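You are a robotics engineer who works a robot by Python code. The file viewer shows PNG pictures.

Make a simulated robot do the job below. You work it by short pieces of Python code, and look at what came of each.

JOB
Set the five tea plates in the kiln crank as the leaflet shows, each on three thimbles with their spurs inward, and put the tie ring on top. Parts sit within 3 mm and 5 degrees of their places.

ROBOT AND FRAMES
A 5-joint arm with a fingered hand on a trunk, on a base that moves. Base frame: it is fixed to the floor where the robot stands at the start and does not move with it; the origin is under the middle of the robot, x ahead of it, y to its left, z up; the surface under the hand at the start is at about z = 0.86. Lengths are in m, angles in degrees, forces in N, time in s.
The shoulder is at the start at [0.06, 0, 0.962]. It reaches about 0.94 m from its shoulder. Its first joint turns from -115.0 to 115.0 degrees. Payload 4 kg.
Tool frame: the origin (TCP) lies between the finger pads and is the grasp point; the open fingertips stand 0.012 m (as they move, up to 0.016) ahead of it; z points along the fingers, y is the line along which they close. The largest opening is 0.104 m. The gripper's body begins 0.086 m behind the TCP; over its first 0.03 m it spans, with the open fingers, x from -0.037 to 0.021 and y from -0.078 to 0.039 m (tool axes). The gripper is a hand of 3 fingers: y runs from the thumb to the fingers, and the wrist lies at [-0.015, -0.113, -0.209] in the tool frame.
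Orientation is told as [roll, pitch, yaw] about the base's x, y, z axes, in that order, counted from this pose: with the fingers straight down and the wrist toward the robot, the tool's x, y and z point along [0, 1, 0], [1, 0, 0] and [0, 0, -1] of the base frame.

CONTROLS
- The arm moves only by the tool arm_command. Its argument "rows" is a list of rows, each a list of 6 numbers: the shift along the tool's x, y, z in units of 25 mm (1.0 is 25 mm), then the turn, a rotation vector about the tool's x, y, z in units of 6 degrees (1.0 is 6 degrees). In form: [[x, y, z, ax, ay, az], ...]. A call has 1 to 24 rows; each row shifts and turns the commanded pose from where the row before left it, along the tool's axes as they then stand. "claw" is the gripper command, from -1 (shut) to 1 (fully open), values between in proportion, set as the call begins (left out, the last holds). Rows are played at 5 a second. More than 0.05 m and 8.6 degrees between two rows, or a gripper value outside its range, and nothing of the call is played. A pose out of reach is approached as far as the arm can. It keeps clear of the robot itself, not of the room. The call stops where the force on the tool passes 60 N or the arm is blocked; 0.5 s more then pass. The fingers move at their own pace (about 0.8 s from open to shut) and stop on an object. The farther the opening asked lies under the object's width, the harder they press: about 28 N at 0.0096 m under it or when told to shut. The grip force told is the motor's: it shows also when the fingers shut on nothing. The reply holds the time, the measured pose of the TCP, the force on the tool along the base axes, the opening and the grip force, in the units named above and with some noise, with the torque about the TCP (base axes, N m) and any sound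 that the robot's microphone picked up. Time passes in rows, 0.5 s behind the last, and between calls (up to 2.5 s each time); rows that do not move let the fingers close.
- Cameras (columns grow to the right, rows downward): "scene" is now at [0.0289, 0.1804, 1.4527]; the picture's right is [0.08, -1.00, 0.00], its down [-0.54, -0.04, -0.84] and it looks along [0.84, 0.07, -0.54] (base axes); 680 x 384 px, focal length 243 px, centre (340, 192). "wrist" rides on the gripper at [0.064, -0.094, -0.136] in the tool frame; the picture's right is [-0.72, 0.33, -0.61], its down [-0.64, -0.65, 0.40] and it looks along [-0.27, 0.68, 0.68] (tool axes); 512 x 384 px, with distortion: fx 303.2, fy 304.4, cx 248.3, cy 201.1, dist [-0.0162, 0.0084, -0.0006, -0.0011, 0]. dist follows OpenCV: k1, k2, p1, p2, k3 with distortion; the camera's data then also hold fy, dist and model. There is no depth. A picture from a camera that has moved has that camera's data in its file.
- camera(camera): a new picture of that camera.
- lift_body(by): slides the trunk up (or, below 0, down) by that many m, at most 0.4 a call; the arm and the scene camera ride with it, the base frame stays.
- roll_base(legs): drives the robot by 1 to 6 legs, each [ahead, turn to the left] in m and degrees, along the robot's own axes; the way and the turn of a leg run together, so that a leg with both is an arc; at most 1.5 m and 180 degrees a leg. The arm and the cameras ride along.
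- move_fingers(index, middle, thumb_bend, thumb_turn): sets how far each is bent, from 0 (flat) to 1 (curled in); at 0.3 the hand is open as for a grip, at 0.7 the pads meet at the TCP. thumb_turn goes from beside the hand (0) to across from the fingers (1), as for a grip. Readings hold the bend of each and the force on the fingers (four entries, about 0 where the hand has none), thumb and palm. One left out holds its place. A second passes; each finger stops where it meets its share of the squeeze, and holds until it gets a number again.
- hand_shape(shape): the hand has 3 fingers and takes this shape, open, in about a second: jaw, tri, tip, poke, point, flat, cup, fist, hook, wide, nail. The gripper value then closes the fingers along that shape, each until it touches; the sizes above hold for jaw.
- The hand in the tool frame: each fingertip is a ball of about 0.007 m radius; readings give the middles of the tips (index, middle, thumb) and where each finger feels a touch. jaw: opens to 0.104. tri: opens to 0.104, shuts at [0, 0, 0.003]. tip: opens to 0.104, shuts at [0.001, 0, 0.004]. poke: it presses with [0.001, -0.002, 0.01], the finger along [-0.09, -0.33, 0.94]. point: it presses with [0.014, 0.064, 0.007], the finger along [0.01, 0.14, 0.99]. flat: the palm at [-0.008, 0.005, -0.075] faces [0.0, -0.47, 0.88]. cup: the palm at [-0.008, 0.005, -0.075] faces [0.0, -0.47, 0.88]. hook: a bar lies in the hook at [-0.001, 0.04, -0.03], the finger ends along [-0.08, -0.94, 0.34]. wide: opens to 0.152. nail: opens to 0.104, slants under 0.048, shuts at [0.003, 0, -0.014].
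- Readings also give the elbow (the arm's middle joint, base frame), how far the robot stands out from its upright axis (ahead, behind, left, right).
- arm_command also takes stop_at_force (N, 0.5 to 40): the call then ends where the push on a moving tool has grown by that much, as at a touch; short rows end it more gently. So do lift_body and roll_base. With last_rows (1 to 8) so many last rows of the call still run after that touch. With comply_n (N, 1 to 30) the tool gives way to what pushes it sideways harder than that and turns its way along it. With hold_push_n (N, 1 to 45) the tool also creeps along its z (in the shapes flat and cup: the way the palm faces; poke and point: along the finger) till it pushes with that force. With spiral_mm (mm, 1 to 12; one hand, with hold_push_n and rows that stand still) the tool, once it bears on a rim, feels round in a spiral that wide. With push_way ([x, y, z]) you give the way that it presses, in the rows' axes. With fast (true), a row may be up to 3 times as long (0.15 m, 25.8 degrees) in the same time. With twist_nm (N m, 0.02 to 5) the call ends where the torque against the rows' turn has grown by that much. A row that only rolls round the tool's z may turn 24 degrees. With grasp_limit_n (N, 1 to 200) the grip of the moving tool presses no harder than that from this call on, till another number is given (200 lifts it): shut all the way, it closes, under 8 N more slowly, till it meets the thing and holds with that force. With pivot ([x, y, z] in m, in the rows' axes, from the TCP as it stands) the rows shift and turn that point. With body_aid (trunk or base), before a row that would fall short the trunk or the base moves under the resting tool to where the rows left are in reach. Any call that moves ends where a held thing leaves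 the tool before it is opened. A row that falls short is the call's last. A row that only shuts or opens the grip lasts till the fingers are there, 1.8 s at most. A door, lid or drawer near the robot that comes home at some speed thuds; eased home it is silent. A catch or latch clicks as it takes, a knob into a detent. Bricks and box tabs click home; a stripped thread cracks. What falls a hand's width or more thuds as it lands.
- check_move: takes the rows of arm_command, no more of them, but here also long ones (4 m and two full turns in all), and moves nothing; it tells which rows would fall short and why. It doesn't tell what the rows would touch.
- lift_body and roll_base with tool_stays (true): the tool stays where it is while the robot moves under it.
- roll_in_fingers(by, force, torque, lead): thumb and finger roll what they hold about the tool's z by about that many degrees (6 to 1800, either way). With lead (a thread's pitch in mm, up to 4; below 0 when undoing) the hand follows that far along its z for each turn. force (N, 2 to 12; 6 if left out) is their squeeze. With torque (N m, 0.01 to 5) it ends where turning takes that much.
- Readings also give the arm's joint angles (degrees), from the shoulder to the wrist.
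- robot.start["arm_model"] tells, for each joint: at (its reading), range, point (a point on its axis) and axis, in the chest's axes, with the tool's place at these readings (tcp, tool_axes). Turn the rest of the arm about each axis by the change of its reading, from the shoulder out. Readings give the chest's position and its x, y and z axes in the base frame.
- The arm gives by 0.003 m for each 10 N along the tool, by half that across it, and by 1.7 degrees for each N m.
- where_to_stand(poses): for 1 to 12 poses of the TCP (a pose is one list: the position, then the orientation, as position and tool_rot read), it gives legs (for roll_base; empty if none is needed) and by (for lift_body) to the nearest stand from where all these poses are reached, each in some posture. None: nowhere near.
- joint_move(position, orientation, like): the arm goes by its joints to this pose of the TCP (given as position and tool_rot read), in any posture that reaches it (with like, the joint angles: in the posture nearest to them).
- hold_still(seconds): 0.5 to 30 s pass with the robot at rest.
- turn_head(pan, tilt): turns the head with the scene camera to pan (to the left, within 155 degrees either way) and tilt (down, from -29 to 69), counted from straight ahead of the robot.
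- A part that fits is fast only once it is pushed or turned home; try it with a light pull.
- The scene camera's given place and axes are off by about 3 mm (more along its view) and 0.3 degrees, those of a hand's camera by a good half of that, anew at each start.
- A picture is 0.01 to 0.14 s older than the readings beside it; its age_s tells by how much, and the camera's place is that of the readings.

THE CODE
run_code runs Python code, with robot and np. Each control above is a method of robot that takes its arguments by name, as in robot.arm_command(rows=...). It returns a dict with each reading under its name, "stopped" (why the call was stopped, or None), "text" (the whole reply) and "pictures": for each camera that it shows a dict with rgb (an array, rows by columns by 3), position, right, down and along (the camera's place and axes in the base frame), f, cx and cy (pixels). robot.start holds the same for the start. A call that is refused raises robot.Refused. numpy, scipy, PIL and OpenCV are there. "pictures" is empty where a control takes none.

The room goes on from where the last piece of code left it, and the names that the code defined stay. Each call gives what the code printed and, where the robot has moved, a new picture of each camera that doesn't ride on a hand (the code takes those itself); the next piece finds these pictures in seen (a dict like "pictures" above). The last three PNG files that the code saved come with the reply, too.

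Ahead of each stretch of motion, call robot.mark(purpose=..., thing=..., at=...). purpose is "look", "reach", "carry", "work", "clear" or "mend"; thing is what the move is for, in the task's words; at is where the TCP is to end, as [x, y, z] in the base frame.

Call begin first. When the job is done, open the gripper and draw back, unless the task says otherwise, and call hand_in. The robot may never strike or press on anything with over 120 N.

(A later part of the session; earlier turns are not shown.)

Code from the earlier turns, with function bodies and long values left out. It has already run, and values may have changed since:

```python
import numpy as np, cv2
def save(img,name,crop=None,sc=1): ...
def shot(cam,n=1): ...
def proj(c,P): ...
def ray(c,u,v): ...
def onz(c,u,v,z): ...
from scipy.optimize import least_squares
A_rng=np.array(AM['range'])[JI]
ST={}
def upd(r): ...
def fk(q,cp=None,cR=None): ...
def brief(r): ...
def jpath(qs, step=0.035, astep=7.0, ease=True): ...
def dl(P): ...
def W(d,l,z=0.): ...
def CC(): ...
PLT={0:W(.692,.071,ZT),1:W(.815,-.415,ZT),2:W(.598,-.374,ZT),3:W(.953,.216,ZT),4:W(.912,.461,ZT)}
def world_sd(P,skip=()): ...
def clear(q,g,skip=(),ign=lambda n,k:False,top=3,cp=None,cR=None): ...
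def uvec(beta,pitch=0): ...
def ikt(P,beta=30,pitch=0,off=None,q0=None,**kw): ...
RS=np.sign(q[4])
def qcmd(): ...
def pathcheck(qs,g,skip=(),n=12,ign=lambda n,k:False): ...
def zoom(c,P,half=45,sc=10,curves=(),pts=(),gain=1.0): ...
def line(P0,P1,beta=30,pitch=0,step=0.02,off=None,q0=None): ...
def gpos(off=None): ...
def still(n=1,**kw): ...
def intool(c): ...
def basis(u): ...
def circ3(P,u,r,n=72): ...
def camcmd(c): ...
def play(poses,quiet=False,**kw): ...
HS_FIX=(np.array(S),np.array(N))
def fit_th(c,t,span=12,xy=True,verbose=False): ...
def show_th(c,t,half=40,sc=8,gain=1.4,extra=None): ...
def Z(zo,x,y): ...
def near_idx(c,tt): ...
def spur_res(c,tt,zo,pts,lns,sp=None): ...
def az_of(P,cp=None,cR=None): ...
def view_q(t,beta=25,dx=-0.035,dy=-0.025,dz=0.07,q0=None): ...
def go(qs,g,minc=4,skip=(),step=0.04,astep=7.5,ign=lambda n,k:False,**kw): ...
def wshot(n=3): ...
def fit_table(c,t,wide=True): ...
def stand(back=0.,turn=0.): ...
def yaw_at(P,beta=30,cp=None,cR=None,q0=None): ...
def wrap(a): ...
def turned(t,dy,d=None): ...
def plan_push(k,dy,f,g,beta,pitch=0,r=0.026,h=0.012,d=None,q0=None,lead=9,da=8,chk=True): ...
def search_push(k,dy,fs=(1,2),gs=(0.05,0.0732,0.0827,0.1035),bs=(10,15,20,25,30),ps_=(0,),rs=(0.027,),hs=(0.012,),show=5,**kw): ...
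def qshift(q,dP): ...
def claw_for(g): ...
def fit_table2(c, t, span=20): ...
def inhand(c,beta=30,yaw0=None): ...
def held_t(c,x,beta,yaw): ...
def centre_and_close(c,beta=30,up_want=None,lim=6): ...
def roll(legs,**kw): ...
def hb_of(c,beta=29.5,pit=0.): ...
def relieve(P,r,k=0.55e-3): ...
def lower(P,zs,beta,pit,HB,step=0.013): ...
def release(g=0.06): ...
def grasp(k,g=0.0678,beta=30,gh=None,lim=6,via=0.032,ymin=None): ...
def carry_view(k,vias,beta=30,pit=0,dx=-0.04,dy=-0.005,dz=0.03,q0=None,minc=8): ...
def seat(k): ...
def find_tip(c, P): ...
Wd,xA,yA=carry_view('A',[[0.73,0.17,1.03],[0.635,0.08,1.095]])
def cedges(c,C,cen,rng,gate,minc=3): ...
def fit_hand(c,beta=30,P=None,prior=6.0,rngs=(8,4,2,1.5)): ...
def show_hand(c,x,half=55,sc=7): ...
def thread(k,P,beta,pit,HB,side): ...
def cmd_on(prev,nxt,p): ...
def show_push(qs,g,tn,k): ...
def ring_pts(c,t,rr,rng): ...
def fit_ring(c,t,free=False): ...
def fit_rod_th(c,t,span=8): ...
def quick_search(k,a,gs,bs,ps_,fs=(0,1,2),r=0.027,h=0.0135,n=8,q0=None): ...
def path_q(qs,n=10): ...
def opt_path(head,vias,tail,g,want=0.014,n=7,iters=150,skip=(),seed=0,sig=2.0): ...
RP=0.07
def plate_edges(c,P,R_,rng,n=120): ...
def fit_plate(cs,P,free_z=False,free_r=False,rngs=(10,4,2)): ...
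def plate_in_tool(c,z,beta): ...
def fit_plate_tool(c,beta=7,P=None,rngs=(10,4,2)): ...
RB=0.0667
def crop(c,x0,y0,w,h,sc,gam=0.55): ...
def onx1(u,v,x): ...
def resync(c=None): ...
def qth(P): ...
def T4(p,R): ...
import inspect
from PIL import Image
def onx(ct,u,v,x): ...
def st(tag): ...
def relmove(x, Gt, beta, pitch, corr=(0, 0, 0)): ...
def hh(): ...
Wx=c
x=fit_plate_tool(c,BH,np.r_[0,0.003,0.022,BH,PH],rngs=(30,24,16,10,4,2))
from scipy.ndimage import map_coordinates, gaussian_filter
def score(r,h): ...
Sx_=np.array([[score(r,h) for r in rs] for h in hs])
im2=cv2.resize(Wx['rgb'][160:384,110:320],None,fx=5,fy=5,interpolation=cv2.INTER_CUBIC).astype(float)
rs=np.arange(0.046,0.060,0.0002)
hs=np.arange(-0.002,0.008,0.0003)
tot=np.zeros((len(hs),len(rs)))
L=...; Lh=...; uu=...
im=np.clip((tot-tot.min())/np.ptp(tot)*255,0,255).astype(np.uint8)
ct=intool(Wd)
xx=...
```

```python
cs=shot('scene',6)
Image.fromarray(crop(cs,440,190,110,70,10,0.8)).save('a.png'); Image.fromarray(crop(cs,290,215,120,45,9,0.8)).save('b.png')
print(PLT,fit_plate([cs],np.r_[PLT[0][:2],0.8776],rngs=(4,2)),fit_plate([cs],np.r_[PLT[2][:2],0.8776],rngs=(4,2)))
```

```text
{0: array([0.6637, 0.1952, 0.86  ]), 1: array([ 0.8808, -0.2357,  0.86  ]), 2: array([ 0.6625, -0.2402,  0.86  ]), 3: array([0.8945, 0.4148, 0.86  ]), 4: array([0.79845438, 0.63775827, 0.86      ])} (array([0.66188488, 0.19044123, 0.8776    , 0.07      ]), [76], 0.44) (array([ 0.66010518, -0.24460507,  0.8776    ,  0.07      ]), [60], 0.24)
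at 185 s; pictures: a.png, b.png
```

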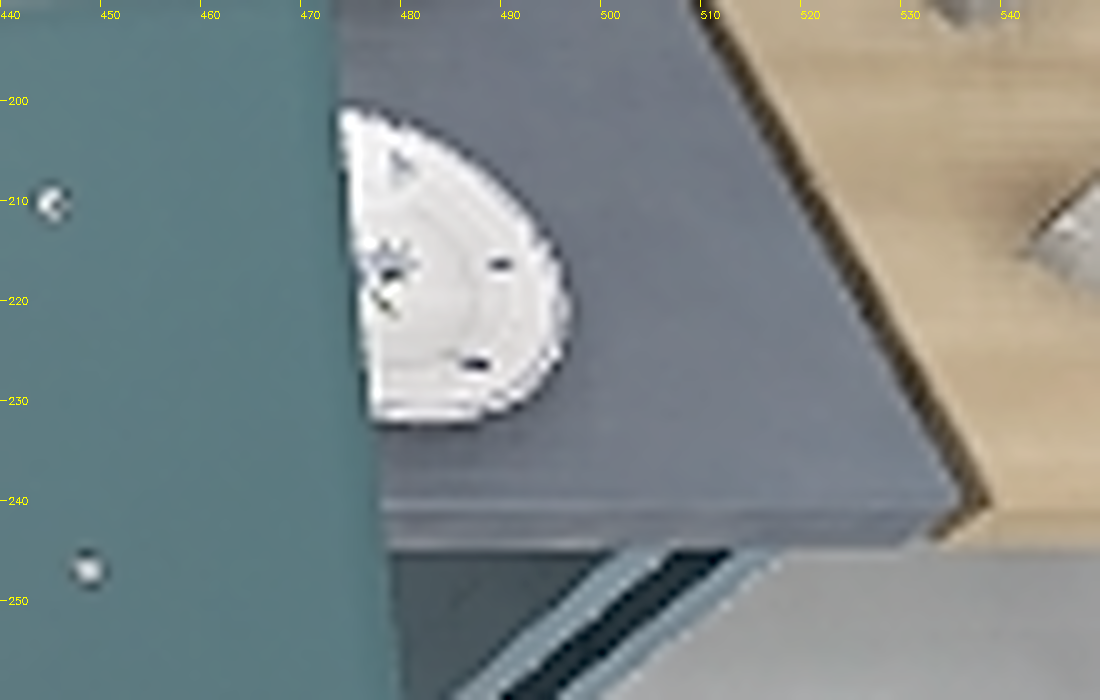

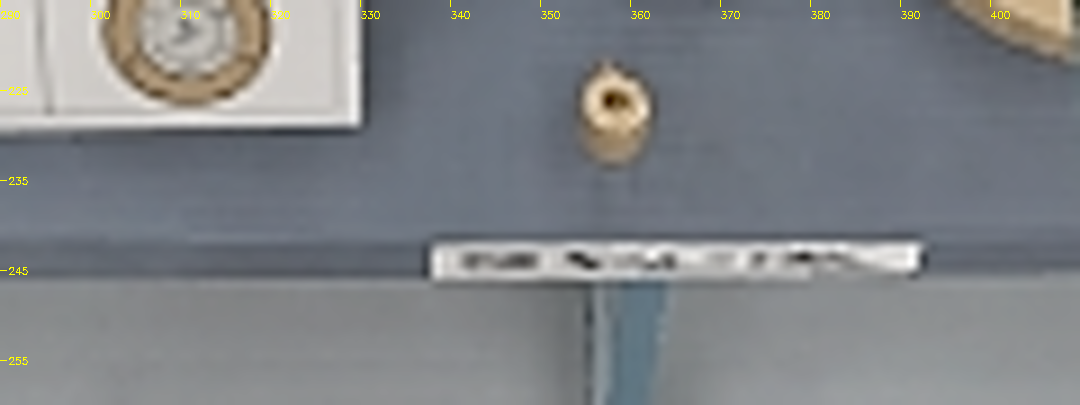

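```python
for uv in ((490,240.2),(520,240.0),(320,241.3),(230,241.8)): print(np.round(dl(onz(cs,*uv,0.86)),4))
print('p2',dl(PLT[2]),'CC',dl(CC()),'shoulder',dl(ST['cp']+ST['cR']@np.array([0.06,0,0])),ST['cp'])
print(A_rng,RS)
def ikf(P,th,roll=171.5,off=(0,0,0),q0=None,cp=None,cR=None):
    # flipped hand: roll fixed near its end; tool z leans th degrees from straight down, pointing away from the robot
    off=np.array(off,float); cR_=ST['cR'] if cR is None else cR
    def f(y):
        p,R=fk(np.r_[y,roll],cp,cR); a=np.radians(-y[0]); fw=cR_@np.array([np.cos(a),np.sin(a),0]); z=R[:,2]
        return np.r_[(p+R@off-P)*1000,(np.degrees(np.arctan2(z@fw,-z[2]))-th)*3]
    y0=np.array([10,40,110,-40.]) if q0 is None else np.clip(q0[:4],A_rng[:4,0]+.01,A_rng[:4,1]-.01)
    s=least_squares(f,y0,bounds=(A_rng[:4,0],A_rng[:4,1])); return np.r_[s.x,roll],np.linalg.norm(s.fun)
for roll in (171.5,-171.5):
    for P,th in ((W(0.48,-0.245,0.876),90),(W(0.48,-0.245,0.876),60),(W(0.48,-0.245,1.09),95),(W(0.625,-0.13,1.09),95),(W(0.625,-0.13,0.93),80),(W(0.625,-0.13,0.90),52)):
        q,e=ikf(P,th,roll); p,R=fk(q); print(roll,th,q.round(1),round(e,2),'x axis tilt',np.degrees(np.arcsin(R[2,0])).round(1),'z yaw(table)',(np.degrees(np.arctan2(R[1,2],R[0,2]))-11.8).round(1),'x yaw',(np.degrees(np.arctan2(R[1,0],R[0,0]))-11.8+90).round(1))
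```

```text
[ 0.5   -0.398  0.86 ]
[ 0.501 -0.508  0.86 ]
[0.499 0.22  0.86 ]
[0.498 0.545 0.86 ]
p2 [ 0.599 -0.371  0.86 ] CC [ 0.684 -0.143  1.056] shoulder [ 0.14  -0.024  1.2  ] [ 0.0832 -0.0064  1.2002]
[[-112.  112.]
 [ -18.  155.]
 [   2.  147.]
 [-115.  115.]
 [-172.  172.]] 1.0
171.5 90 [ 31.4  63.  143.5 -79.8 171.5] 0.0 x axis tilt 6.8 z yaw(table) -26.6 x yaw -26.6
171.5 60 [ 31.4  40.8 140.7 -24.7 171.5] 0.0 x axis tilt 3.4 z yaw(table) -25.8 x yaw -23.9
171.5 95 [ 31.6   3.3 147.  -12.6 171.5] 66.56 x axis tilt 5.7 z yaw(table) -26.7 x yaw -25.5
171.5 95 [ 11.   18.  145.6 -41.8 171.5] 0.0 x axis tilt 7.2 z yaw(table) -6.1 x yaw -6.8
171.5 80 [ 11.   41.8 135.5 -40.6 171.5] 0.0 x axis tilt 5.8 z yaw(table) -6.1 x yaw -5.1
171.5 52 [ 11.   39.4 121.    4.3 171.5] 0.0 x axis tilt 2.2 z yaw(table) -4.8 x yaw -3.1
-171.5 90 [  30.    62.1  143.7  -79.1 -171.5] 0.0 x axis tilt -6.8 z yaw(table) -35.3 x yaw -35.3
-171.5 60 [  30.    40.4  140.2  -23.9 -171.5] 0.0 x axis tilt -3.3 z yaw(table) -36.1 x yaw -38.1
-171.5 95 [  30.2    3.1  147.   -12.9 -171.5] 64.21 x axis tilt -5.8 z yaw(table) -35.7 x yaw -36.8
-171.5 95 [   9.8   17.3  145.2  -40.9 -171.5] 0.0 x axis tilt -7.2 z yaw(table) -15.2 x yaw -14.5
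-171.5 80 [   9.8   41.3  135.2  -39.8 -171.5] 0.0 x axis tilt -5.8 z yaw(table) -15.2 x yaw -16.3
-171.5 52 [   9.8   39.5  120.3    4.9 -171.5] 0.0 x axis tilt -2.2 z yaw(table) -16.5 x yaw -18.3
at 185 s; pictures: none, as the robot has not moved
```

```python
TH_OFF=np.array([-0.0003,-0.0364,0.0028]); GD=0.0579
def Wd_(d,l,z=0.): return W(d,l,z)
Pe=W(0.535,-0.280,0.86); P2=np.r_[0.6622,-0.2400,0.86]; dr=(Pe-P2)/np.linalg.norm(Pe-P2)
Ts=P2+0.028*dr+[0,0,0.0195]; Te=Pe+0.043*dr+[0,0,0.0195]
robot.mark(purpose='reach',thing='tea plate',at=list(map(float,Ts+[0.03,-0.015,0.01])))
r=upd(robot.hand_shape(shape='jaw')); 
pc,Rc=ST['cmd']; z0=ST['cp'][2]
r=upd(robot.lift_body(by=0.10)); brief(r); ST['cmd']=(pc+[0,0,0.10],Rc); print(ST['cp'],(ST['p']-ST['cmd'][0])*1e3)
qh,e=ikt(Ts+[0,0,0.045],0,15,TH_OFF,np.array([37,40,110,-30,0.])); print(qh,e)
qa,_=ikt(W(0.62,0.0,1.06),0,8,np.zeros(3),ST['q']); qb,_=ikt(W(0.60,-0.17,1.085),0,10,np.zeros(3),qa); qc,_=ikt(W(0.59,-0.30,1.04),0,14,np.zeros(3),qb)
print(qa,qb,qc); print(pathcheck([qcmd(),qa,qb,qc,qh],0.1035),pathcheck([qcmd(),qa,qb,qc,qh],GD))
```

```text
t 188.0 p [0.6537, 0.1983, 0.9999] rot [6.0, 2.9, 10.0] F [0.5, 1.2, -0.4] gap 0.1039 grip 0.0 stop None
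[ 0.0834 -0.0075  1.3007] [ 0.53573146  0.61283051 -1.99999967]
[ 3.73596407e+01  5.81095720e+01  1.09839926e+02 -3.99508250e+01
  8.64551917e-03] 3.9395570608673474e-13
[-1.42783578e+00  2.91460629e+01  1.33589324e+02 -2.77410819e+01
  7.45285081e-03] [ 1.90457810e+01  2.51603249e+01  1.34930707e+02 -2.70945372e+01
  8.77805961e-03] [ 3.28237143e+01  3.74617894e+01  1.27097923e+02 -3.55615859e+01
  8.73267023e-03]
[(26.1, 'rodC', 'i0'), (33.2, 'rodA', 'm0'), (36.9, 'pl2', 't0'), (52.9, 'table', 't0')] [(15.0, 'rodA', 'm0'), (20.6, 'rodC', 'i0'), (41.5, 'pl2', 't0'), (57.5, 'table', 't0')]
at 188 s; pictures: scene
```

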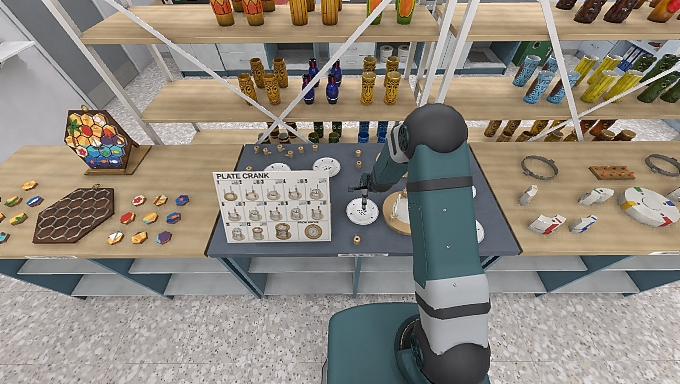

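```python
qa,_=ikt(W(0.61,0.0,1.068),0,8,np.zeros(3),ST['q']); qb,_=ikt(W(0.59,-0.17,1.085),0,10,np.zeros(3),qa); qc,_=ikt(W(0.585,-0.31,1.03),0,14,np.zeros(3),qb)
r=go([qa,qb,qc,qh],GD,minc=15,claw=claw_for(GD),grasp_limit_n=200); st('hover')
c=wshot(4); print(c['dev']); f=fit_plate([c],np.r_[P2[:2],0.8776]); print(f,fit_plate([c],np.r_[P2[:2],0.8776],free_z=True))
im=c['rgb'].copy()
for u_,v_ in proj(c,np.array([W(0.502,l,0.86) for l in np.arange(-0.5,-0.15,0.01)])):
    if 0<u_<512 and 0<v_<384: im[int(v_),int(u_)]=(255,0,0)
save(im,'w.png',sc=2)
```

```text
clear [(16.0, 'rodA', 'm0'), (24.6, 'rodC', 'i0'), (41.5, 'pl2', 't0'), (57.5, 'table', 't0')]
t 191.4 p [0.6746, -0.2355, 0.9335] rot [0.2, -15.2, -26.0] F [-0.2, -0.5, -0.2] gap 0.0576 grip 0.1 stop None
hover t 191.4 p [0.6746, -0.2355, 0.9335] F [-0.2, -0.5, -0.2] Fm None gap 0.0576 ff [0.0, 0.1] 0.0 tips [[6.2, 35.6, 4.0], [-11.0, 35.7, 4.2], [-0.2, -37.3, 2.6]] rel [None, None, None] None
[ 1.57389326 -0.5486925  -3.66744595]
(array([ 0.66162502, -0.24323376,  0.8776    ,  0.07      ]), [56], 0.19) (array([ 0.65940519, -0.2410843 ,  0.87999782,  0.07      ]), [68], 0.12)
at 191 s; pictures: scene, w.png
```

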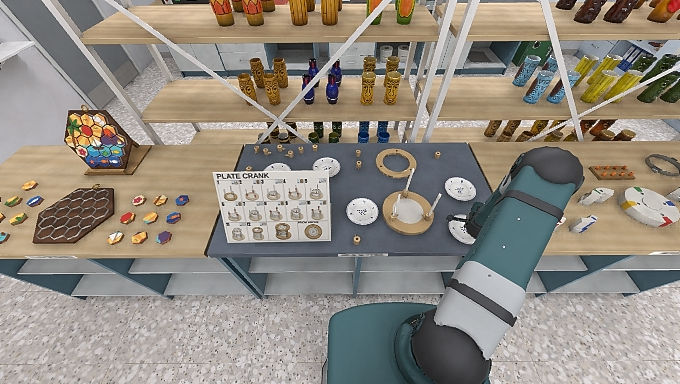

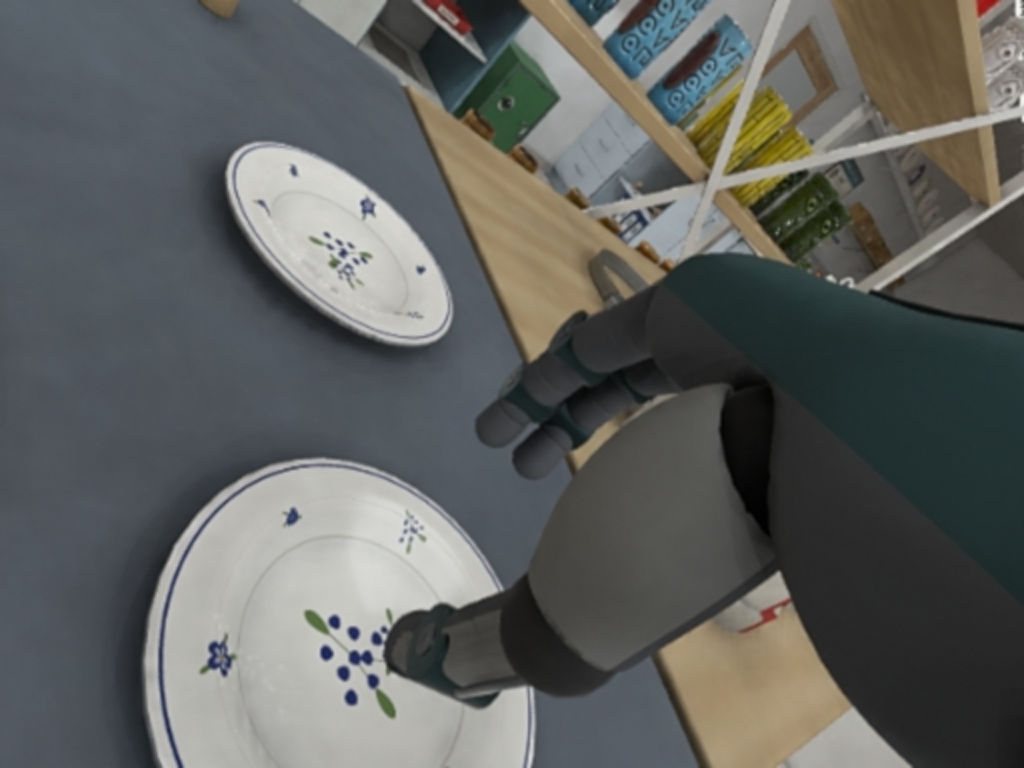

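```python
def plate_cmd(c,P0,n0=(0,0,1.),rngs=(16,10,4,2),RBb=RB):
    # centre (rim edge level) and up-normal of a plate, in the coordinates of the commanded pose
    cc=camcmd(c); o=np.array(cc['position']); Rr=c['rgb'][...,0].astype(float); n0=np.array(n0,float); a0,b0=basis(n0)
    nrm=lambda x:(n0+a0*x[3]+b0*x[4])/np.linalg.norm(n0+a0*x[3]+b0*x[4]); x=np.r_[P0,0,0]; hi=np.percentile(Rr,97)
    for rng in rngs:
        n_=nrm(x); Cb=circ3(x[:3]+0.0012*n_,n_,RBb,200); uv=proj(cc,Cb); tg=np.gradient(uv,axis=0); n=np.c_[tg[:,1],-tg[:,0]]; n/=np.linalg.norm(n,axis=1)[:,None]
        s=np.arange(-rng-3,rng+3.01,0.25); E=[]
        for p,d in zip(uv,n):
            X=p+s[:,None]*d
            if X.min()<1 or X[:,0].max()>510 or X[:,1].max()>382: continue
            v=map_coordinates(Rr,X.T[::-1],order=3,prefilter=False); k=9; sc=np.minimum(v[:-2*k],v[2*k:])-v[k:-k]; i=np.argmax(sc)
            if sc[i]>12 and 0<i<len(sc)-1 and min(v[i],v[i+2*k])>0.55*hi:
                j=i+k; j=j-3+np.argmin(v[j-3:j+4]); E.append(X[j])
        D=np.array([ray(cc,*e) for e in E]).reshape(-1,3)
        def f(x):
            n_=nrm(x); P=x[:3]+0.0012*n_; X=o+D*(((P-o)@n_)/(D@n_))[:,None]
            return np.r_[(np.linalg.norm(X-P,axis=1)-RBb)*1e3,x[3:]*1.0]
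        s_=least_squares(f,x,loss='cauchy',f_scale=0.2,x_scale=[1e-3]*3+[.02,.02]); x=s_.x
    c['E']=np.array(E)
    return x[:3],nrm(x),len(D),round(float(np.median(np.abs(s_.fun[:-2]))),3)
Pc,nn,ne,rs_=plate_cmd(c,np.r_[0.659,-0.241,0.881]); print(Pc,nn,ne,rs_)
Preal=Pc+c['dev']/1e3; print('real',Preal,dl(Preal))
f1=plate_cmd(c,np.r_[PLT[1][:2],0.881],rngs=(8,4,2)); print('p1',f1,f1[0]+c['dev']/1e3)
o=Pc-np.r_[Preal[:2],0.8776]; print('offset',o)
P2=np.r_[Preal[:2],0.86]; PLT[2]=P2.copy(); dr=(Pe-P2)/np.linalg.norm(Pe-P2)
Ts=P2+0.030*dr+[0,0,0.0198]+o; Te=Pe+0.043*dr+[0,0,0.0198]+o
assert ne>50 and np.linalg.norm(o)<0.008
ps=line(gpos(TH_OFF),Ts+[0,0,0.006],0,15,0.02,TH_OFF)+line(Ts+[0,0,0.006],Ts+0.004*dr,0,15,0.01,TH_OFF)
robot.mark(purpose='work',thing='tea plate',at=list(map(float,Te+[0.03,-0.012,0.01])))
Tm=Te-0.030*dr
ps+=line(Ts+0.004*dr,Ts+0.02*dr,0,15,0.008,TH_OFF)+line(Ts+0.02*dr,Tm,0,15,0.013,TH_OFF)
r=play(ps); st('drag')
c=wshot(4); print(c['dev']); f=plate_cmd(c,np.r_[(Tm-0.043*dr)[:2],Pc[2]]); print(f,dl(f[0]+c['dev']/1e3))
save(c['rgb'],'w.png',sc=2)
```

```text
[ 0.65829437 -0.24075985  0.88040108] [-0.00118682 -0.00403851  0.99999114] 83 0.003
real [ 0.65986826 -0.24130854  0.87673364] [ 0.597 -0.371  0.877]
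p1 (array([ 0.87781977, -0.23657195,  0.87997701]), array([-0.00138505,  0.00210153,  0.99999683]), 98, 0.003) [ 0.87939366 -0.23712064  0.87630957]
offset [-0.00157389  0.00054869  0.00280108]
t 194.1 p [0.602, -0.1671, 0.893] rot [0.1, -15.3, -22.5] F [0.9, 0.2, 2.4] gap 0.0568 grip 0.1 stop None
drag t 194.1 p [0.602, -0.1671, 0.893] F [0.9, 0.2, 2.4] Fm None gap 0.0568 ff [0.0, 0.0] 1.9 tips [[6.2, 35.6, 4.0], [-11.0, 35.7, 4.2], [-0.2, -37.3, 2.6]] rel [None, None, [3.2, -3.7, 8.5]] None
[ 1.18832204 -0.15289727 -2.16853013]
(array([ 0.60189252, -0.18319329,  0.87830043]), array([ 0.0012175 , -0.00276627,  0.99999543]), 88, 0.002) [ 0.553 -0.303  0.876]
at 194 s; pictures: scene, w.png
```

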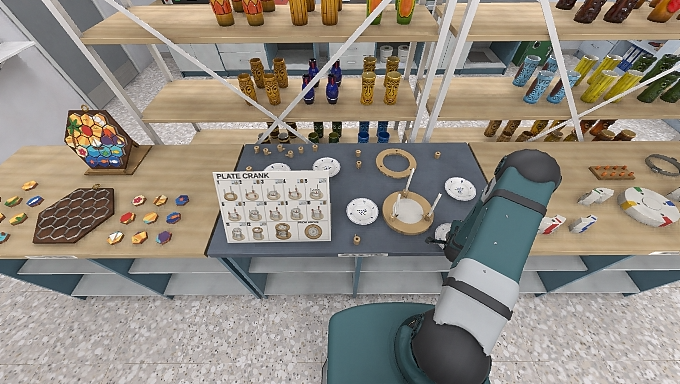

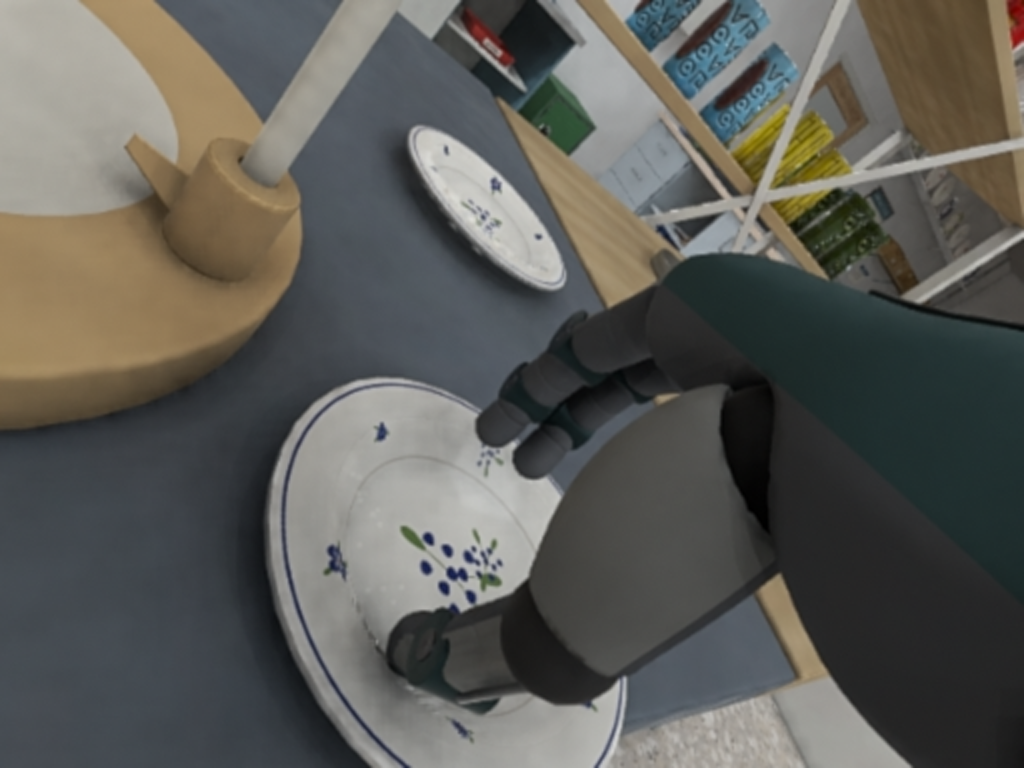

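```python
cr=dict(c); cr['position']=c['rep']
Image.fromarray(crop(c,305,325,110,59,9,0.8)).save('a.png')
for uv in ((316,365.5),(360,352.5),(396,340.5)): print(np.round(dl(onz(cr,*uv,0.8585)),4))
print(ST['r']['ft_torque'], ST['r']['touch'], ST['p']+ST['R']@np.array(ST['r']['touch'][2]), np.hypot(*((ST['p']+ST['R']@np.array(ST['r']['touch'][2]))-(f[0]+c['dev']/1e3))[:2]))
```

```text
[ 0.499 -0.381  0.858]
[ 0.5   -0.459  0.858]
[ 0.502 -0.56   0.858]
[0.05, 0.03, 0.04] [None, None, [0.003, -0.041, 0.0111]] [ 0.56932369 -0.15029689  0.87147968] 0.047241947416737554
at 194 s; pictures: a.png
```

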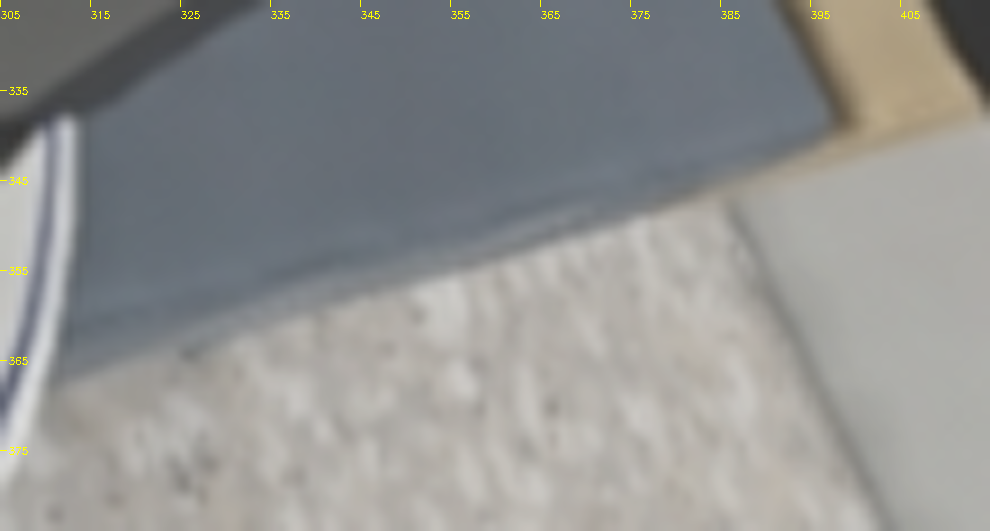

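```python
GPI=np.array([-0.0012,0,0.0035]); ROLLF=171.5; RPI=0.0605; GA=0.018
def pinch_q(Pc,th=90,back=0.,r=RPI,dz=-0.002,q0=None,cp=None,cR=None):
    a=np.array([1.,0,0]); q=q0
    for i in range(4):
        q,e=ikf(Pc-a*(r+back)+[0,0,dz],th,ROLLF,GPI,q,cp,cR); R=fk(q,cp,cR)[1]; a=np.cross([0,0,1.],R[:,0]); a/=np.linalg.norm(a)
    assert e<1,e
    return q
ps=line(gpos(TH_OFF),Te-0.005*dr+[0,0,0.001],0,15,0.013,TH_OFF)+line(Te-0.005*dr+[0,0,0.001],Te+[0,0,0.001],0,15,0.013,TH_OFF)
PLT[2]=Pe.copy()
q_up,_=ikt(Te-0.004*dr+[0,0,0.02],0,15,TH_OFF,ST['q'])
q_pre=pinch_q(Pe+[0,0,0.0176]+o,90,0.035); q_in=pinch_q(Pe+[0,0,0.0176]+o,90); print(q_up.round(1),q_pre.round(1),q_in.round(1)); print(clear(q_in,GA),clear(q_pre,GA))
def qmix(P,y4,roll,q0):
    # TCP at P with the roll axis leaning y4 degrees forward from straight down
    def f(y):
        p,R=fk(np.r_[y,roll]); a=np.radians(-y[0]); fw=ST['cR']@np.array([np.cos(a),np.sin(a),0]); z=R@np.array([0,0.602,0.7986])
        return np.r_[(p-P)*1000,(np.degrees(np.arctan2(z@fw,-z[2]))-y4)*3]
    s=least_squares(f,np.clip(q0[:4],A_rng[:4,0]+.01,A_rng[:4,1]-.01),bounds=(A_rng[:4,0],A_rng[:4,1])); assert np.linalg.norm(s.fun)<1,s.fun; return np.r_[s.x,roll]
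qv1=qmix(W(0.515,-0.268,0.94),52,35,q_up); qv2=qmix(W(0.465,-0.245,0.925),53,115,qv1); qv3=qmix(W(0.445,-0.235,0.89),53,160,qv2)
print(qv1.round(1),qv2.round(1),qv3.round(1),pathcheck([q_up,qv1,qv2,qv3,q_pre],0.058),pathcheck([q_up,qv1,qv2,qv3,q_pre],GA))
```

```text
[ 32.5  58.9 128.1 -59.1  -0. ] [ 32.6  84.5 132.2 -90.1 171.5] [ 32.2  81.5 128.9 -83.7 171.5]
[(-9.4, 'pl2', 'i0'), (9.0, 'table', 'm0'), (101.4, 'base', 'm0')] [(19.8, 'pl2', 'm0'), (39.5, 'table', 'm0'), (122.7, 'base', 'm0')]
[ 36.9  56.7 134.4 -63.   35. ] [ 37.6  72.3 138.2 -83.6 115. ] [ 34.   82.6 134.1 -89.7 160. ] [(10.5, 'pl2', 'm0'), (35.6, 'table', 't0'), (60.5, 'sp4', 'i0'), (62.3, 'base', 'i0')] [(17.3, 'pl2', 'm0'), (39.5, 'table', 'm0'), (62.6, 'base', 'i0'), (64.9, 'sp4', 'i0')]
at 194 s; pictures: none, as the robot has not moved
```

```python
r=play(ps+[fk(ikt(Te-0.002*dr+[0,0,0.008],0,15,TH_OFF,ST['q'])[0]),fk(q_up)]); st('out')
robot.mark(purpose='reach',thing='tea plate',at=list(map(float,fk(q_in)[0])))
r=go([qv1,qv2,qv3,q_pre],0.04,minc=8,step=0.03,astep=15,fast=True,claw=claw_for(GA)); st('pre')
c=wshot(4); print(c['dev']); f=plate_cmd(c,Pe+[0,0,0.0176]+o); print(f,dl(f[0]+c['dev']/1e3))
save(c['rgb'],'w.png',sc=2)
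```

```text
t 195.5 p [0.5842, -0.1474, 0.9127] rot [-0.1, -15.1, -20.9] F [0.0, 0.7, 0.9] gap 0.0577 grip 0.0 stop None
out t 195.5 p [0.5842, -0.1474, 0.9127] F [0.0, 0.7, 0.9] Fm None gap 0.0577 ff [0.0, 0.0] 0.0 tips [[6.2, 35.6, 4.0], [-11.0, 35.7, 4.2], [-0.2, -37.3, 2.6]] rel [None, None, None] None
clear [(13.5, 'pl2', 'm0'), (37.7, 'table', 't0'), (62.0, 'sp4', 'i0'), (62.2, 'base', 'i0')]
t 198.6 p [0.4853, -0.1373, 0.8762] rot [92.4, 83.2, -103.6] F [-1.0, 0.7, 0.8] gap 0.0167 grip 0.0 stop None
pre t 198.6 p [0.4853, -0.1373, 0.8762] F [-1.0, 0.7, 0.8] Fm None gap 0.0167 ff [0.1, 0.1] 0.0 tips [[6.0, 16.5, 3.9], [-10.7, 16.6, 3.8], [-0.2, -16.6, 3.6]] rel [None, None, None] None
[ 0.86484036  2.37354773 -3.48619019]
(array([ 0.58079838, -0.16327021,  0.87702455]), array([ 9.36656361e-03, -3.16262561e-04,  9.99956083e-01]), 91, 0.002) [ 0.536 -0.276  0.874]
at 199 s; pictures: scene, w.png
```

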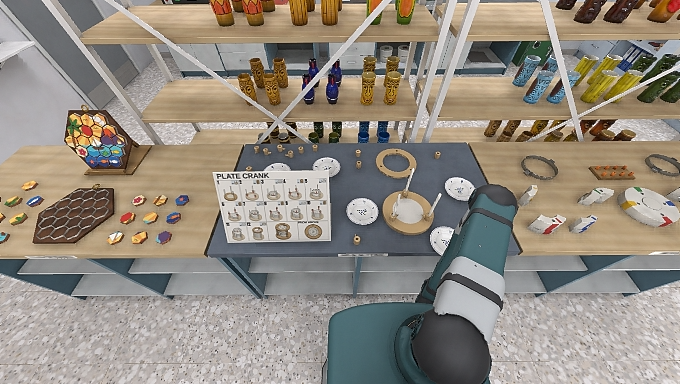

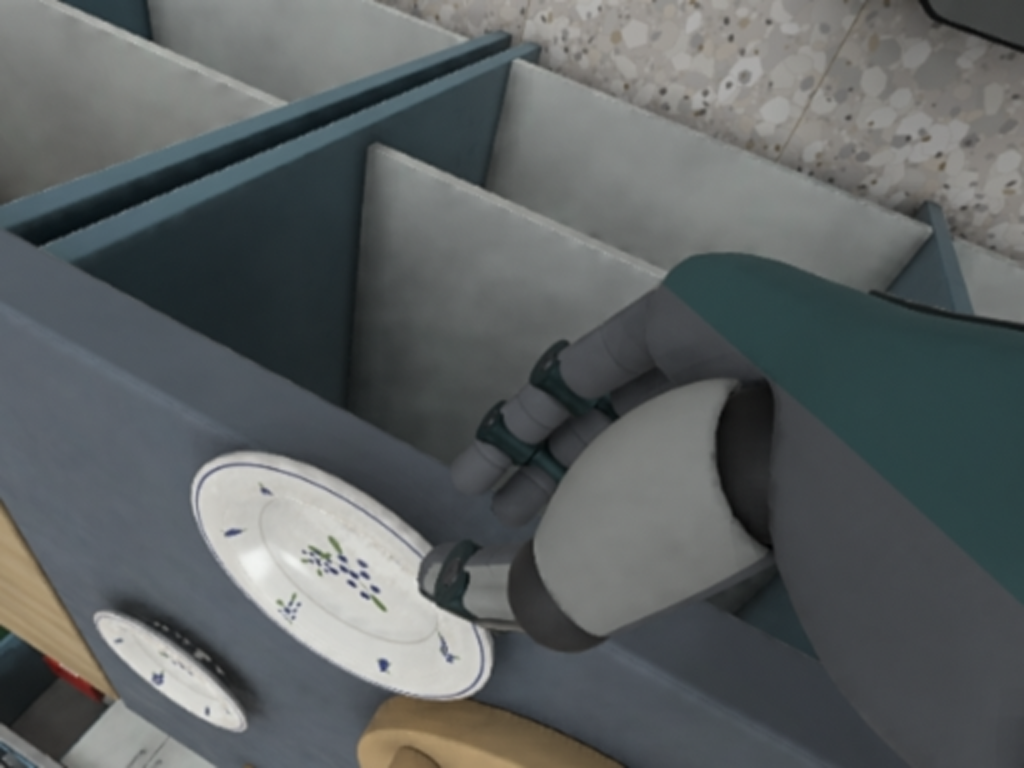

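```python
Pc=f[0].copy(); Pc[2]=0.8776
q_in=pinch_q(Pc,90,q0=q_pre); q_m=pinch_q(Pc,90,0.015,q0=q_pre)
r=play(jpath([qcmd(),q_m,q_in],step=0.012)); st('in')
c=wshot(4); print(c['dev']); f=plate_cmd(c,Pc); print(f,dl(f[0]+c['dev']/1e3))
def in_tool(f,c):
    p,R=c['cmd']; return R.T@(f[0]-p),R.T@f[1]
def pinch_info(f,c):
    P,n=in_tool(f,c); out=[]
    for t in ST['r']['fingertips']:
        v=np.array(t)-P; h=v@n; out.append((round(float(np.linalg.norm(v-h*n))*1e3,1),round(float(h)*1e3,1)))
    print('plate in tool',np.round(P*1e3,1),'n',np.round(n,3),'tips (r,h)',out,'tilt',np.degrees(np.arccos(f[1][2])).round(1),np.round(f[1],3))
pinch_info(f,c)
ct=intool(c); Image.fromarray(zoom(ct,np.array([[0,0,0.]]),60,8,pts=[np.array(ST['r']['fingertips'])],gain=1.3)).save('a.png')
```

```text
t 199.9 p [0.5199, -0.1483, 0.8738] rot [92.3, 83.3, -103.2] F [0.1, 0.0, -0.2] gap 0.0167 grip 0.2 stop None
in t 199.9 p [0.5199, -0.1483, 0.8738] F [0.1, 0.0, -0.2] Fm None gap 0.0167 ff [0.0, 0.0] 0.0 tips [[6.0, 16.5, 3.9], [-10.7, 16.6, 3.8], [-0.2, -16.6, 3.6]] rel [None, None, None] None
[ 0.75426276  0.14645797 -4.46834021]
(array([ 0.58120049, -0.16376853,  0.87772516]), array([0.00885425, 0.00128786, 0.99995997]), 85, 0.005) [ 0.536 -0.279  0.873]
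plate in tool [-0.5 -2.1 64.5] n [ 0.115 -0.993  0.008] tips (r,h) [(61.1, -18.2), (61.1, -20.2), (61.1, 14.0)] tilt 0.5 [0.009 0.001 1.   ]
at 200 s; pictures: scene, a.png
```

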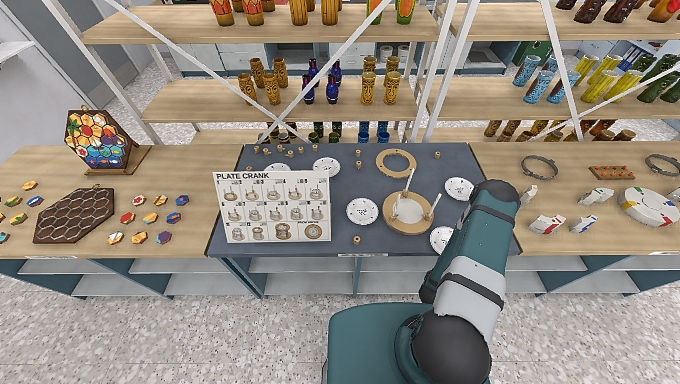

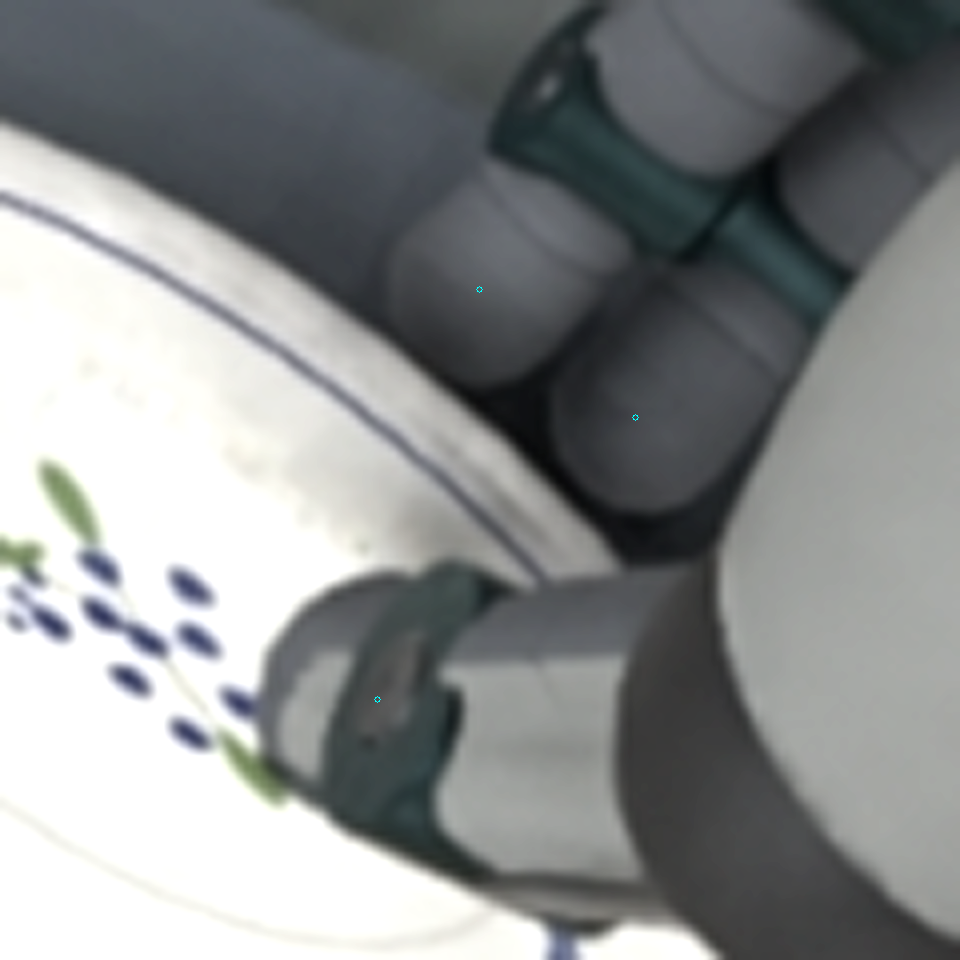

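```python
r=play([fk(qshift(qcmd(),[0,0,0.001]))],claw=-1,grasp_limit_n=200); st('pinch')
if r['grip_force']<15: r=still(1); st('pinch')
c=wshot(4); f=plate_cmd(c,f[0]); pinch_info(f,c); print(r['ft_torque'])
save(c['rgb'],'w.png',sc=2)
```

```text
t 200.6 p [0.5197, -0.1477, 0.8754] rot [92.0, 83.2, -103.5] F [-1.3, -0.7, 0.2] gap 0.0015 grip 0.1 stop None
pinch t 200.6 p [0.5197, -0.1477, 0.8754] F [-1.3, -0.7, 0.2] Fm None gap 0.0015 ff [0.8, 0.0] 0.2 tips [[6.8, 8.2, 5.0], [-11.4, 8.6, 2.9], [-0.1, -10.2, 3.1]] rel [[0.3, -5.0, -0.5], None, None] None
t 201.3 p [0.5199, -0.1476, 0.8752] rot [91.7, 83.3, -103.9] F [0.4, 0.3, 0.3] gap 0.0 grip 28.1 stop None
pinch t 201.3 p [0.5199, -0.1476, 0.8752] F [0.4, 0.3, 0.3] Fm [-0.11, -0.11, -0.39] gap 0.0 ff [19.2, 8.2] 26.8 tips [[6.4, 6.0, 4.1], [-10.1, 4.9, 2.8], [1.0, -6.6, 2.1]] rel [[0.9, -3.9, 0.3], [0.2, -3.7, 0.4], [0.5, 3.7, 0.9]] None
plate in tool [-0.9 -1.8 64.1] n [ 0.089 -0.996  0.007] tips (r,h) [(60.5, -7.5), (61.8, -7.9), (62.0, 4.5)] tilt 1.7 [0.015 0.027 1.   ]
[0.04, 0.02, -0.06]
at 201 s; pictures: scene, w.png
```

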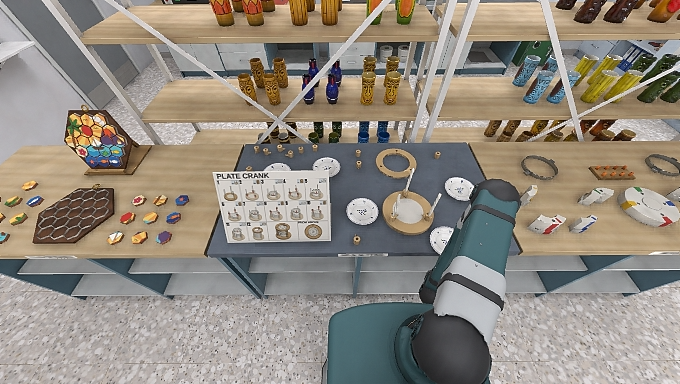

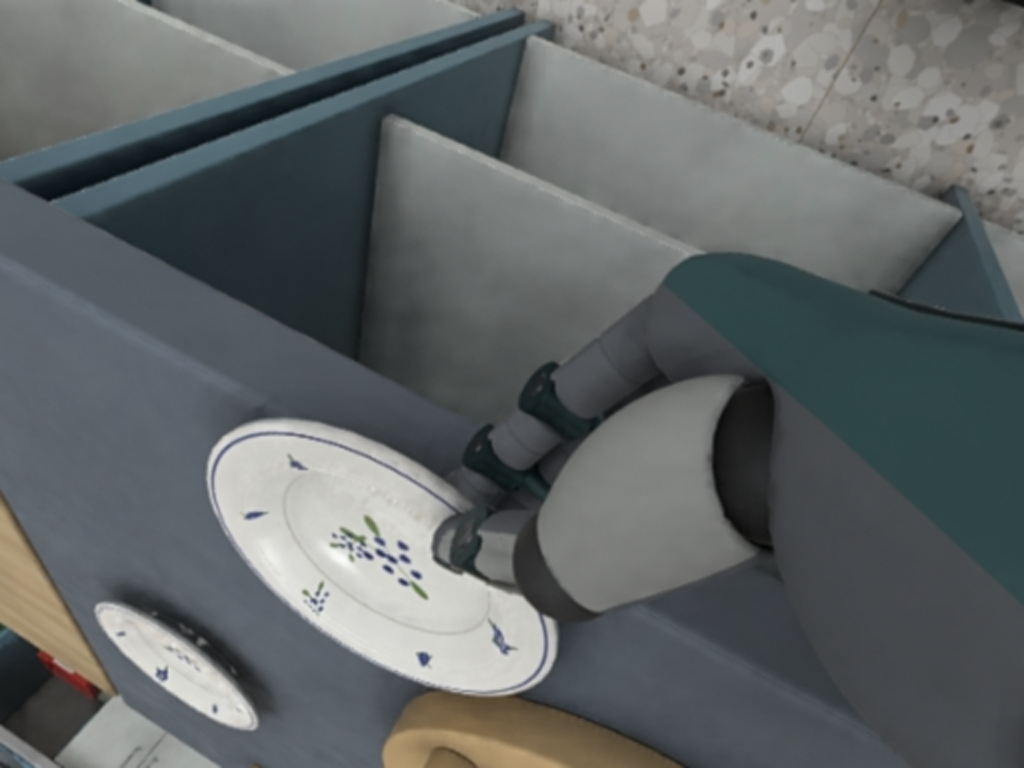

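```python
robot.mark(purpose='carry',thing='tea plate',at=[0.639,-0.006,0.905])
P0=gpos(GPI); q0=qcmd(); fw=(P0-ST['cp'])*[1,1,0]; fw/=np.linalg.norm(fw)
qs=[ikf(P0+[0,0,h]+fw*a,th,ROLLF,GPI,q0)[0] for h,a,th in ((0.004,0,91),(0.011,0,93),(0.020,0.001,95),(0.030,0.003,96.5),(0.036,0.005,97))]
r=play([fk(q) for q in qs]); st('lifted')
c=wshot(3); Pn=gpos(GPI)+fw*0.06; f=plate_cmd(c,Pn+[0,0,-0.005],fw*0.1+[0,0,1.],rngs=(24,16,10,4,2)); print(f); pinch_info(f,c)
r=upd(robot.hold_still(seconds=1.0)); st('hold')
c=wshot(3); f=plate_cmd(c,f[0],f[1]); pinch_info(f,c); print(r['ft_torque'])
save(c['rgb'],'w.png',sc=2)
```

```text
t 202.6 p [0.5252, -0.148, 0.9095] rot [132.9, 80.0, -62.8] F [0.2, -1.0, -0.8] gap 0.0 grip 28.4 stop None
lifted t 202.6 p [0.5252, -0.148, 0.9095] F [0.2, -1.0, -0.8] Fm None gap 0.0 ff [19.2, 9.7] 27.3 tips [[6.9, 5.2, 4.0], [-11.4, 4.4, 2.6], [1.0, -6.6, 2.1]] rel [[0.3, -3.1, 1.2], [-0.4, -3.2, 1.2], [-1.1, 3.3, 0.8]] None
(array([ 0.58608456, -0.16316759,  0.91467914]), array([0.02377237, 0.08218216, 0.99633376]), 79, 0.001)
plate in tool [-3.4  5.  63.9] n [ 0.043 -0.992  0.122] tips (r,h) [(60.4, -7.0), (61.4, -7.2), (62.9, 4.2)] tilt 4.9 [0.024 0.082 0.996]
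hold t 203.6 p [0.5254, -0.148, 0.9093] F [-1.0, 0.5, -1.0] Fm [0.28, -0.03, -2.02] gap 0.0 ff [19.0, 9.7] 27.2 tips [[6.9, 5.2, 4.0], [-11.4, 4.4, 2.6], [1.0, -6.6, 2.1]] rel [[0.4, -3.3, 1.2], [-0.5, -3.2, 1.0], [-1.2, 3.3, -0.3]] None
plate in tool [-3.5  5.4 63.8] n [ 0.043 -0.991  0.127] tips (r,h) [(60.3, -7.0), (61.3, -7.2), (62.9, 4.2)] tilt 4.9 [0.029 0.081 0.996]
[0.03, 0.09, -0.03]
at 204 s; pictures: scene, w.png
```

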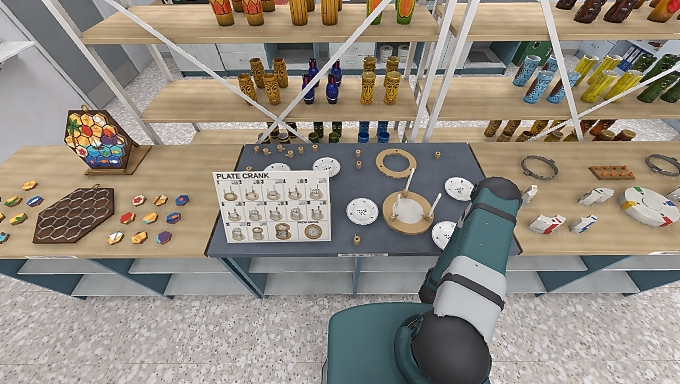

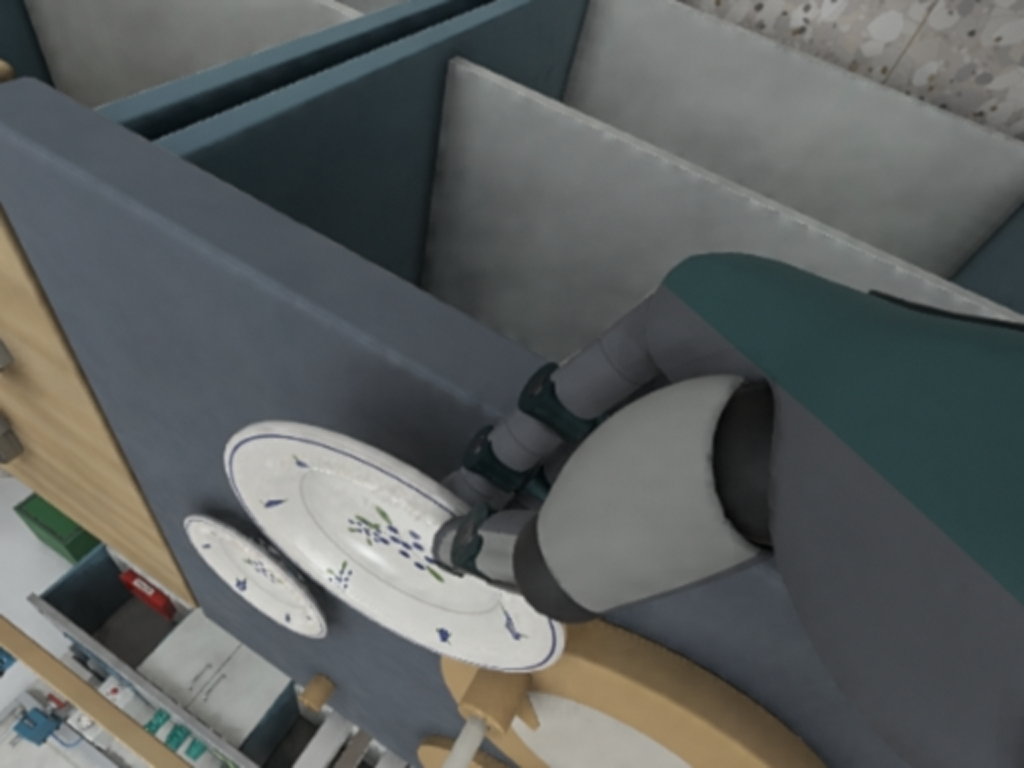

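```python
Image.fromarray(crop(c,210,160,110,110,9,0.6)).save('a.png'); Wy=c
PH_,NH_=in_tool(f,c)
def plate_pts(P,n):
    return np.vstack([circ3(P+0.001*n,n,0.0705,72),circ3(P-0.0035*n,n,0.069,72),circ3(P-0.004*n,n,0.057,48),circ3(P-0.0176*n,n,0.046,48),circ3(P-0.0176*n,n,0.03,24),circ3(P-0.0176*n,n,0.012,8)])
def held_clear(q,skip=()):
    p,R=fk(q); X=plate_pts(p+R@PH_,R@NH_); return sorted((round(float(v.min())*1e3,1),k) for k,v in world_sd(X,skip).items())[:3]
def held_path(qs,skip=(),n=10):
    Q,L=path_q(qs,n); w={}
    for q in Q:
        for v,k in held_clear(q,skip): w[k]=min(w.get(k,1e9),v)
    return sorted((v,k) for k,v in w.items())[:3]
hp=PLT.pop(2)
def place_q(Pc,th,q0=None): 
    q,e=ikf(Pc,th,ROLLF,PH_,q0); assert e<1,(e,q); return q
CCv=np.r_[CC()[:2],0]
q1=place_q(np.array([0.606,-0.175,0.99]),97,qcmd()); q2=place_q(np.array([0.645,-0.178,1.075]),97,q1); q3=place_q(np.array([0.680,-0.115,1.102]),97,q2); q4=place_q(CCv+[0,-0.002,1.092],97,q3)
for q in (q1,q2,q3,q4): print(q.round(1),fk(q)[0].round(3))
print(held_path([qcmd(),q1,q2,q3,q4]),pathcheck([qcmd(),q1,q2,q3,q4],0.003))
```

```text
[ 32.5  64.9 139.5 -84.7 171.5] [ 0.544 -0.16   0.988]
[ 31.3  45.2 143.8 -69.4 171.5] [ 0.582 -0.164  1.073]
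[ 23.9  39.2 143.5 -62.9 171.5] [ 0.616 -0.11   1.1  ]
[ 12.1  41.4 141.7 -63.5 171.5] [ 0.635 -0.01   1.09 ]
[(21.9, 'rodC'), (25.6, 'base'), (31.4, 'rodA')] [(23.3, 'table', 'm1'), (43.5, 'rodC', 'm0'), (55.5, 'rodA', 'm1'), (97.6, 'base', 'm0')]
at 204 s; pictures: a.png
```

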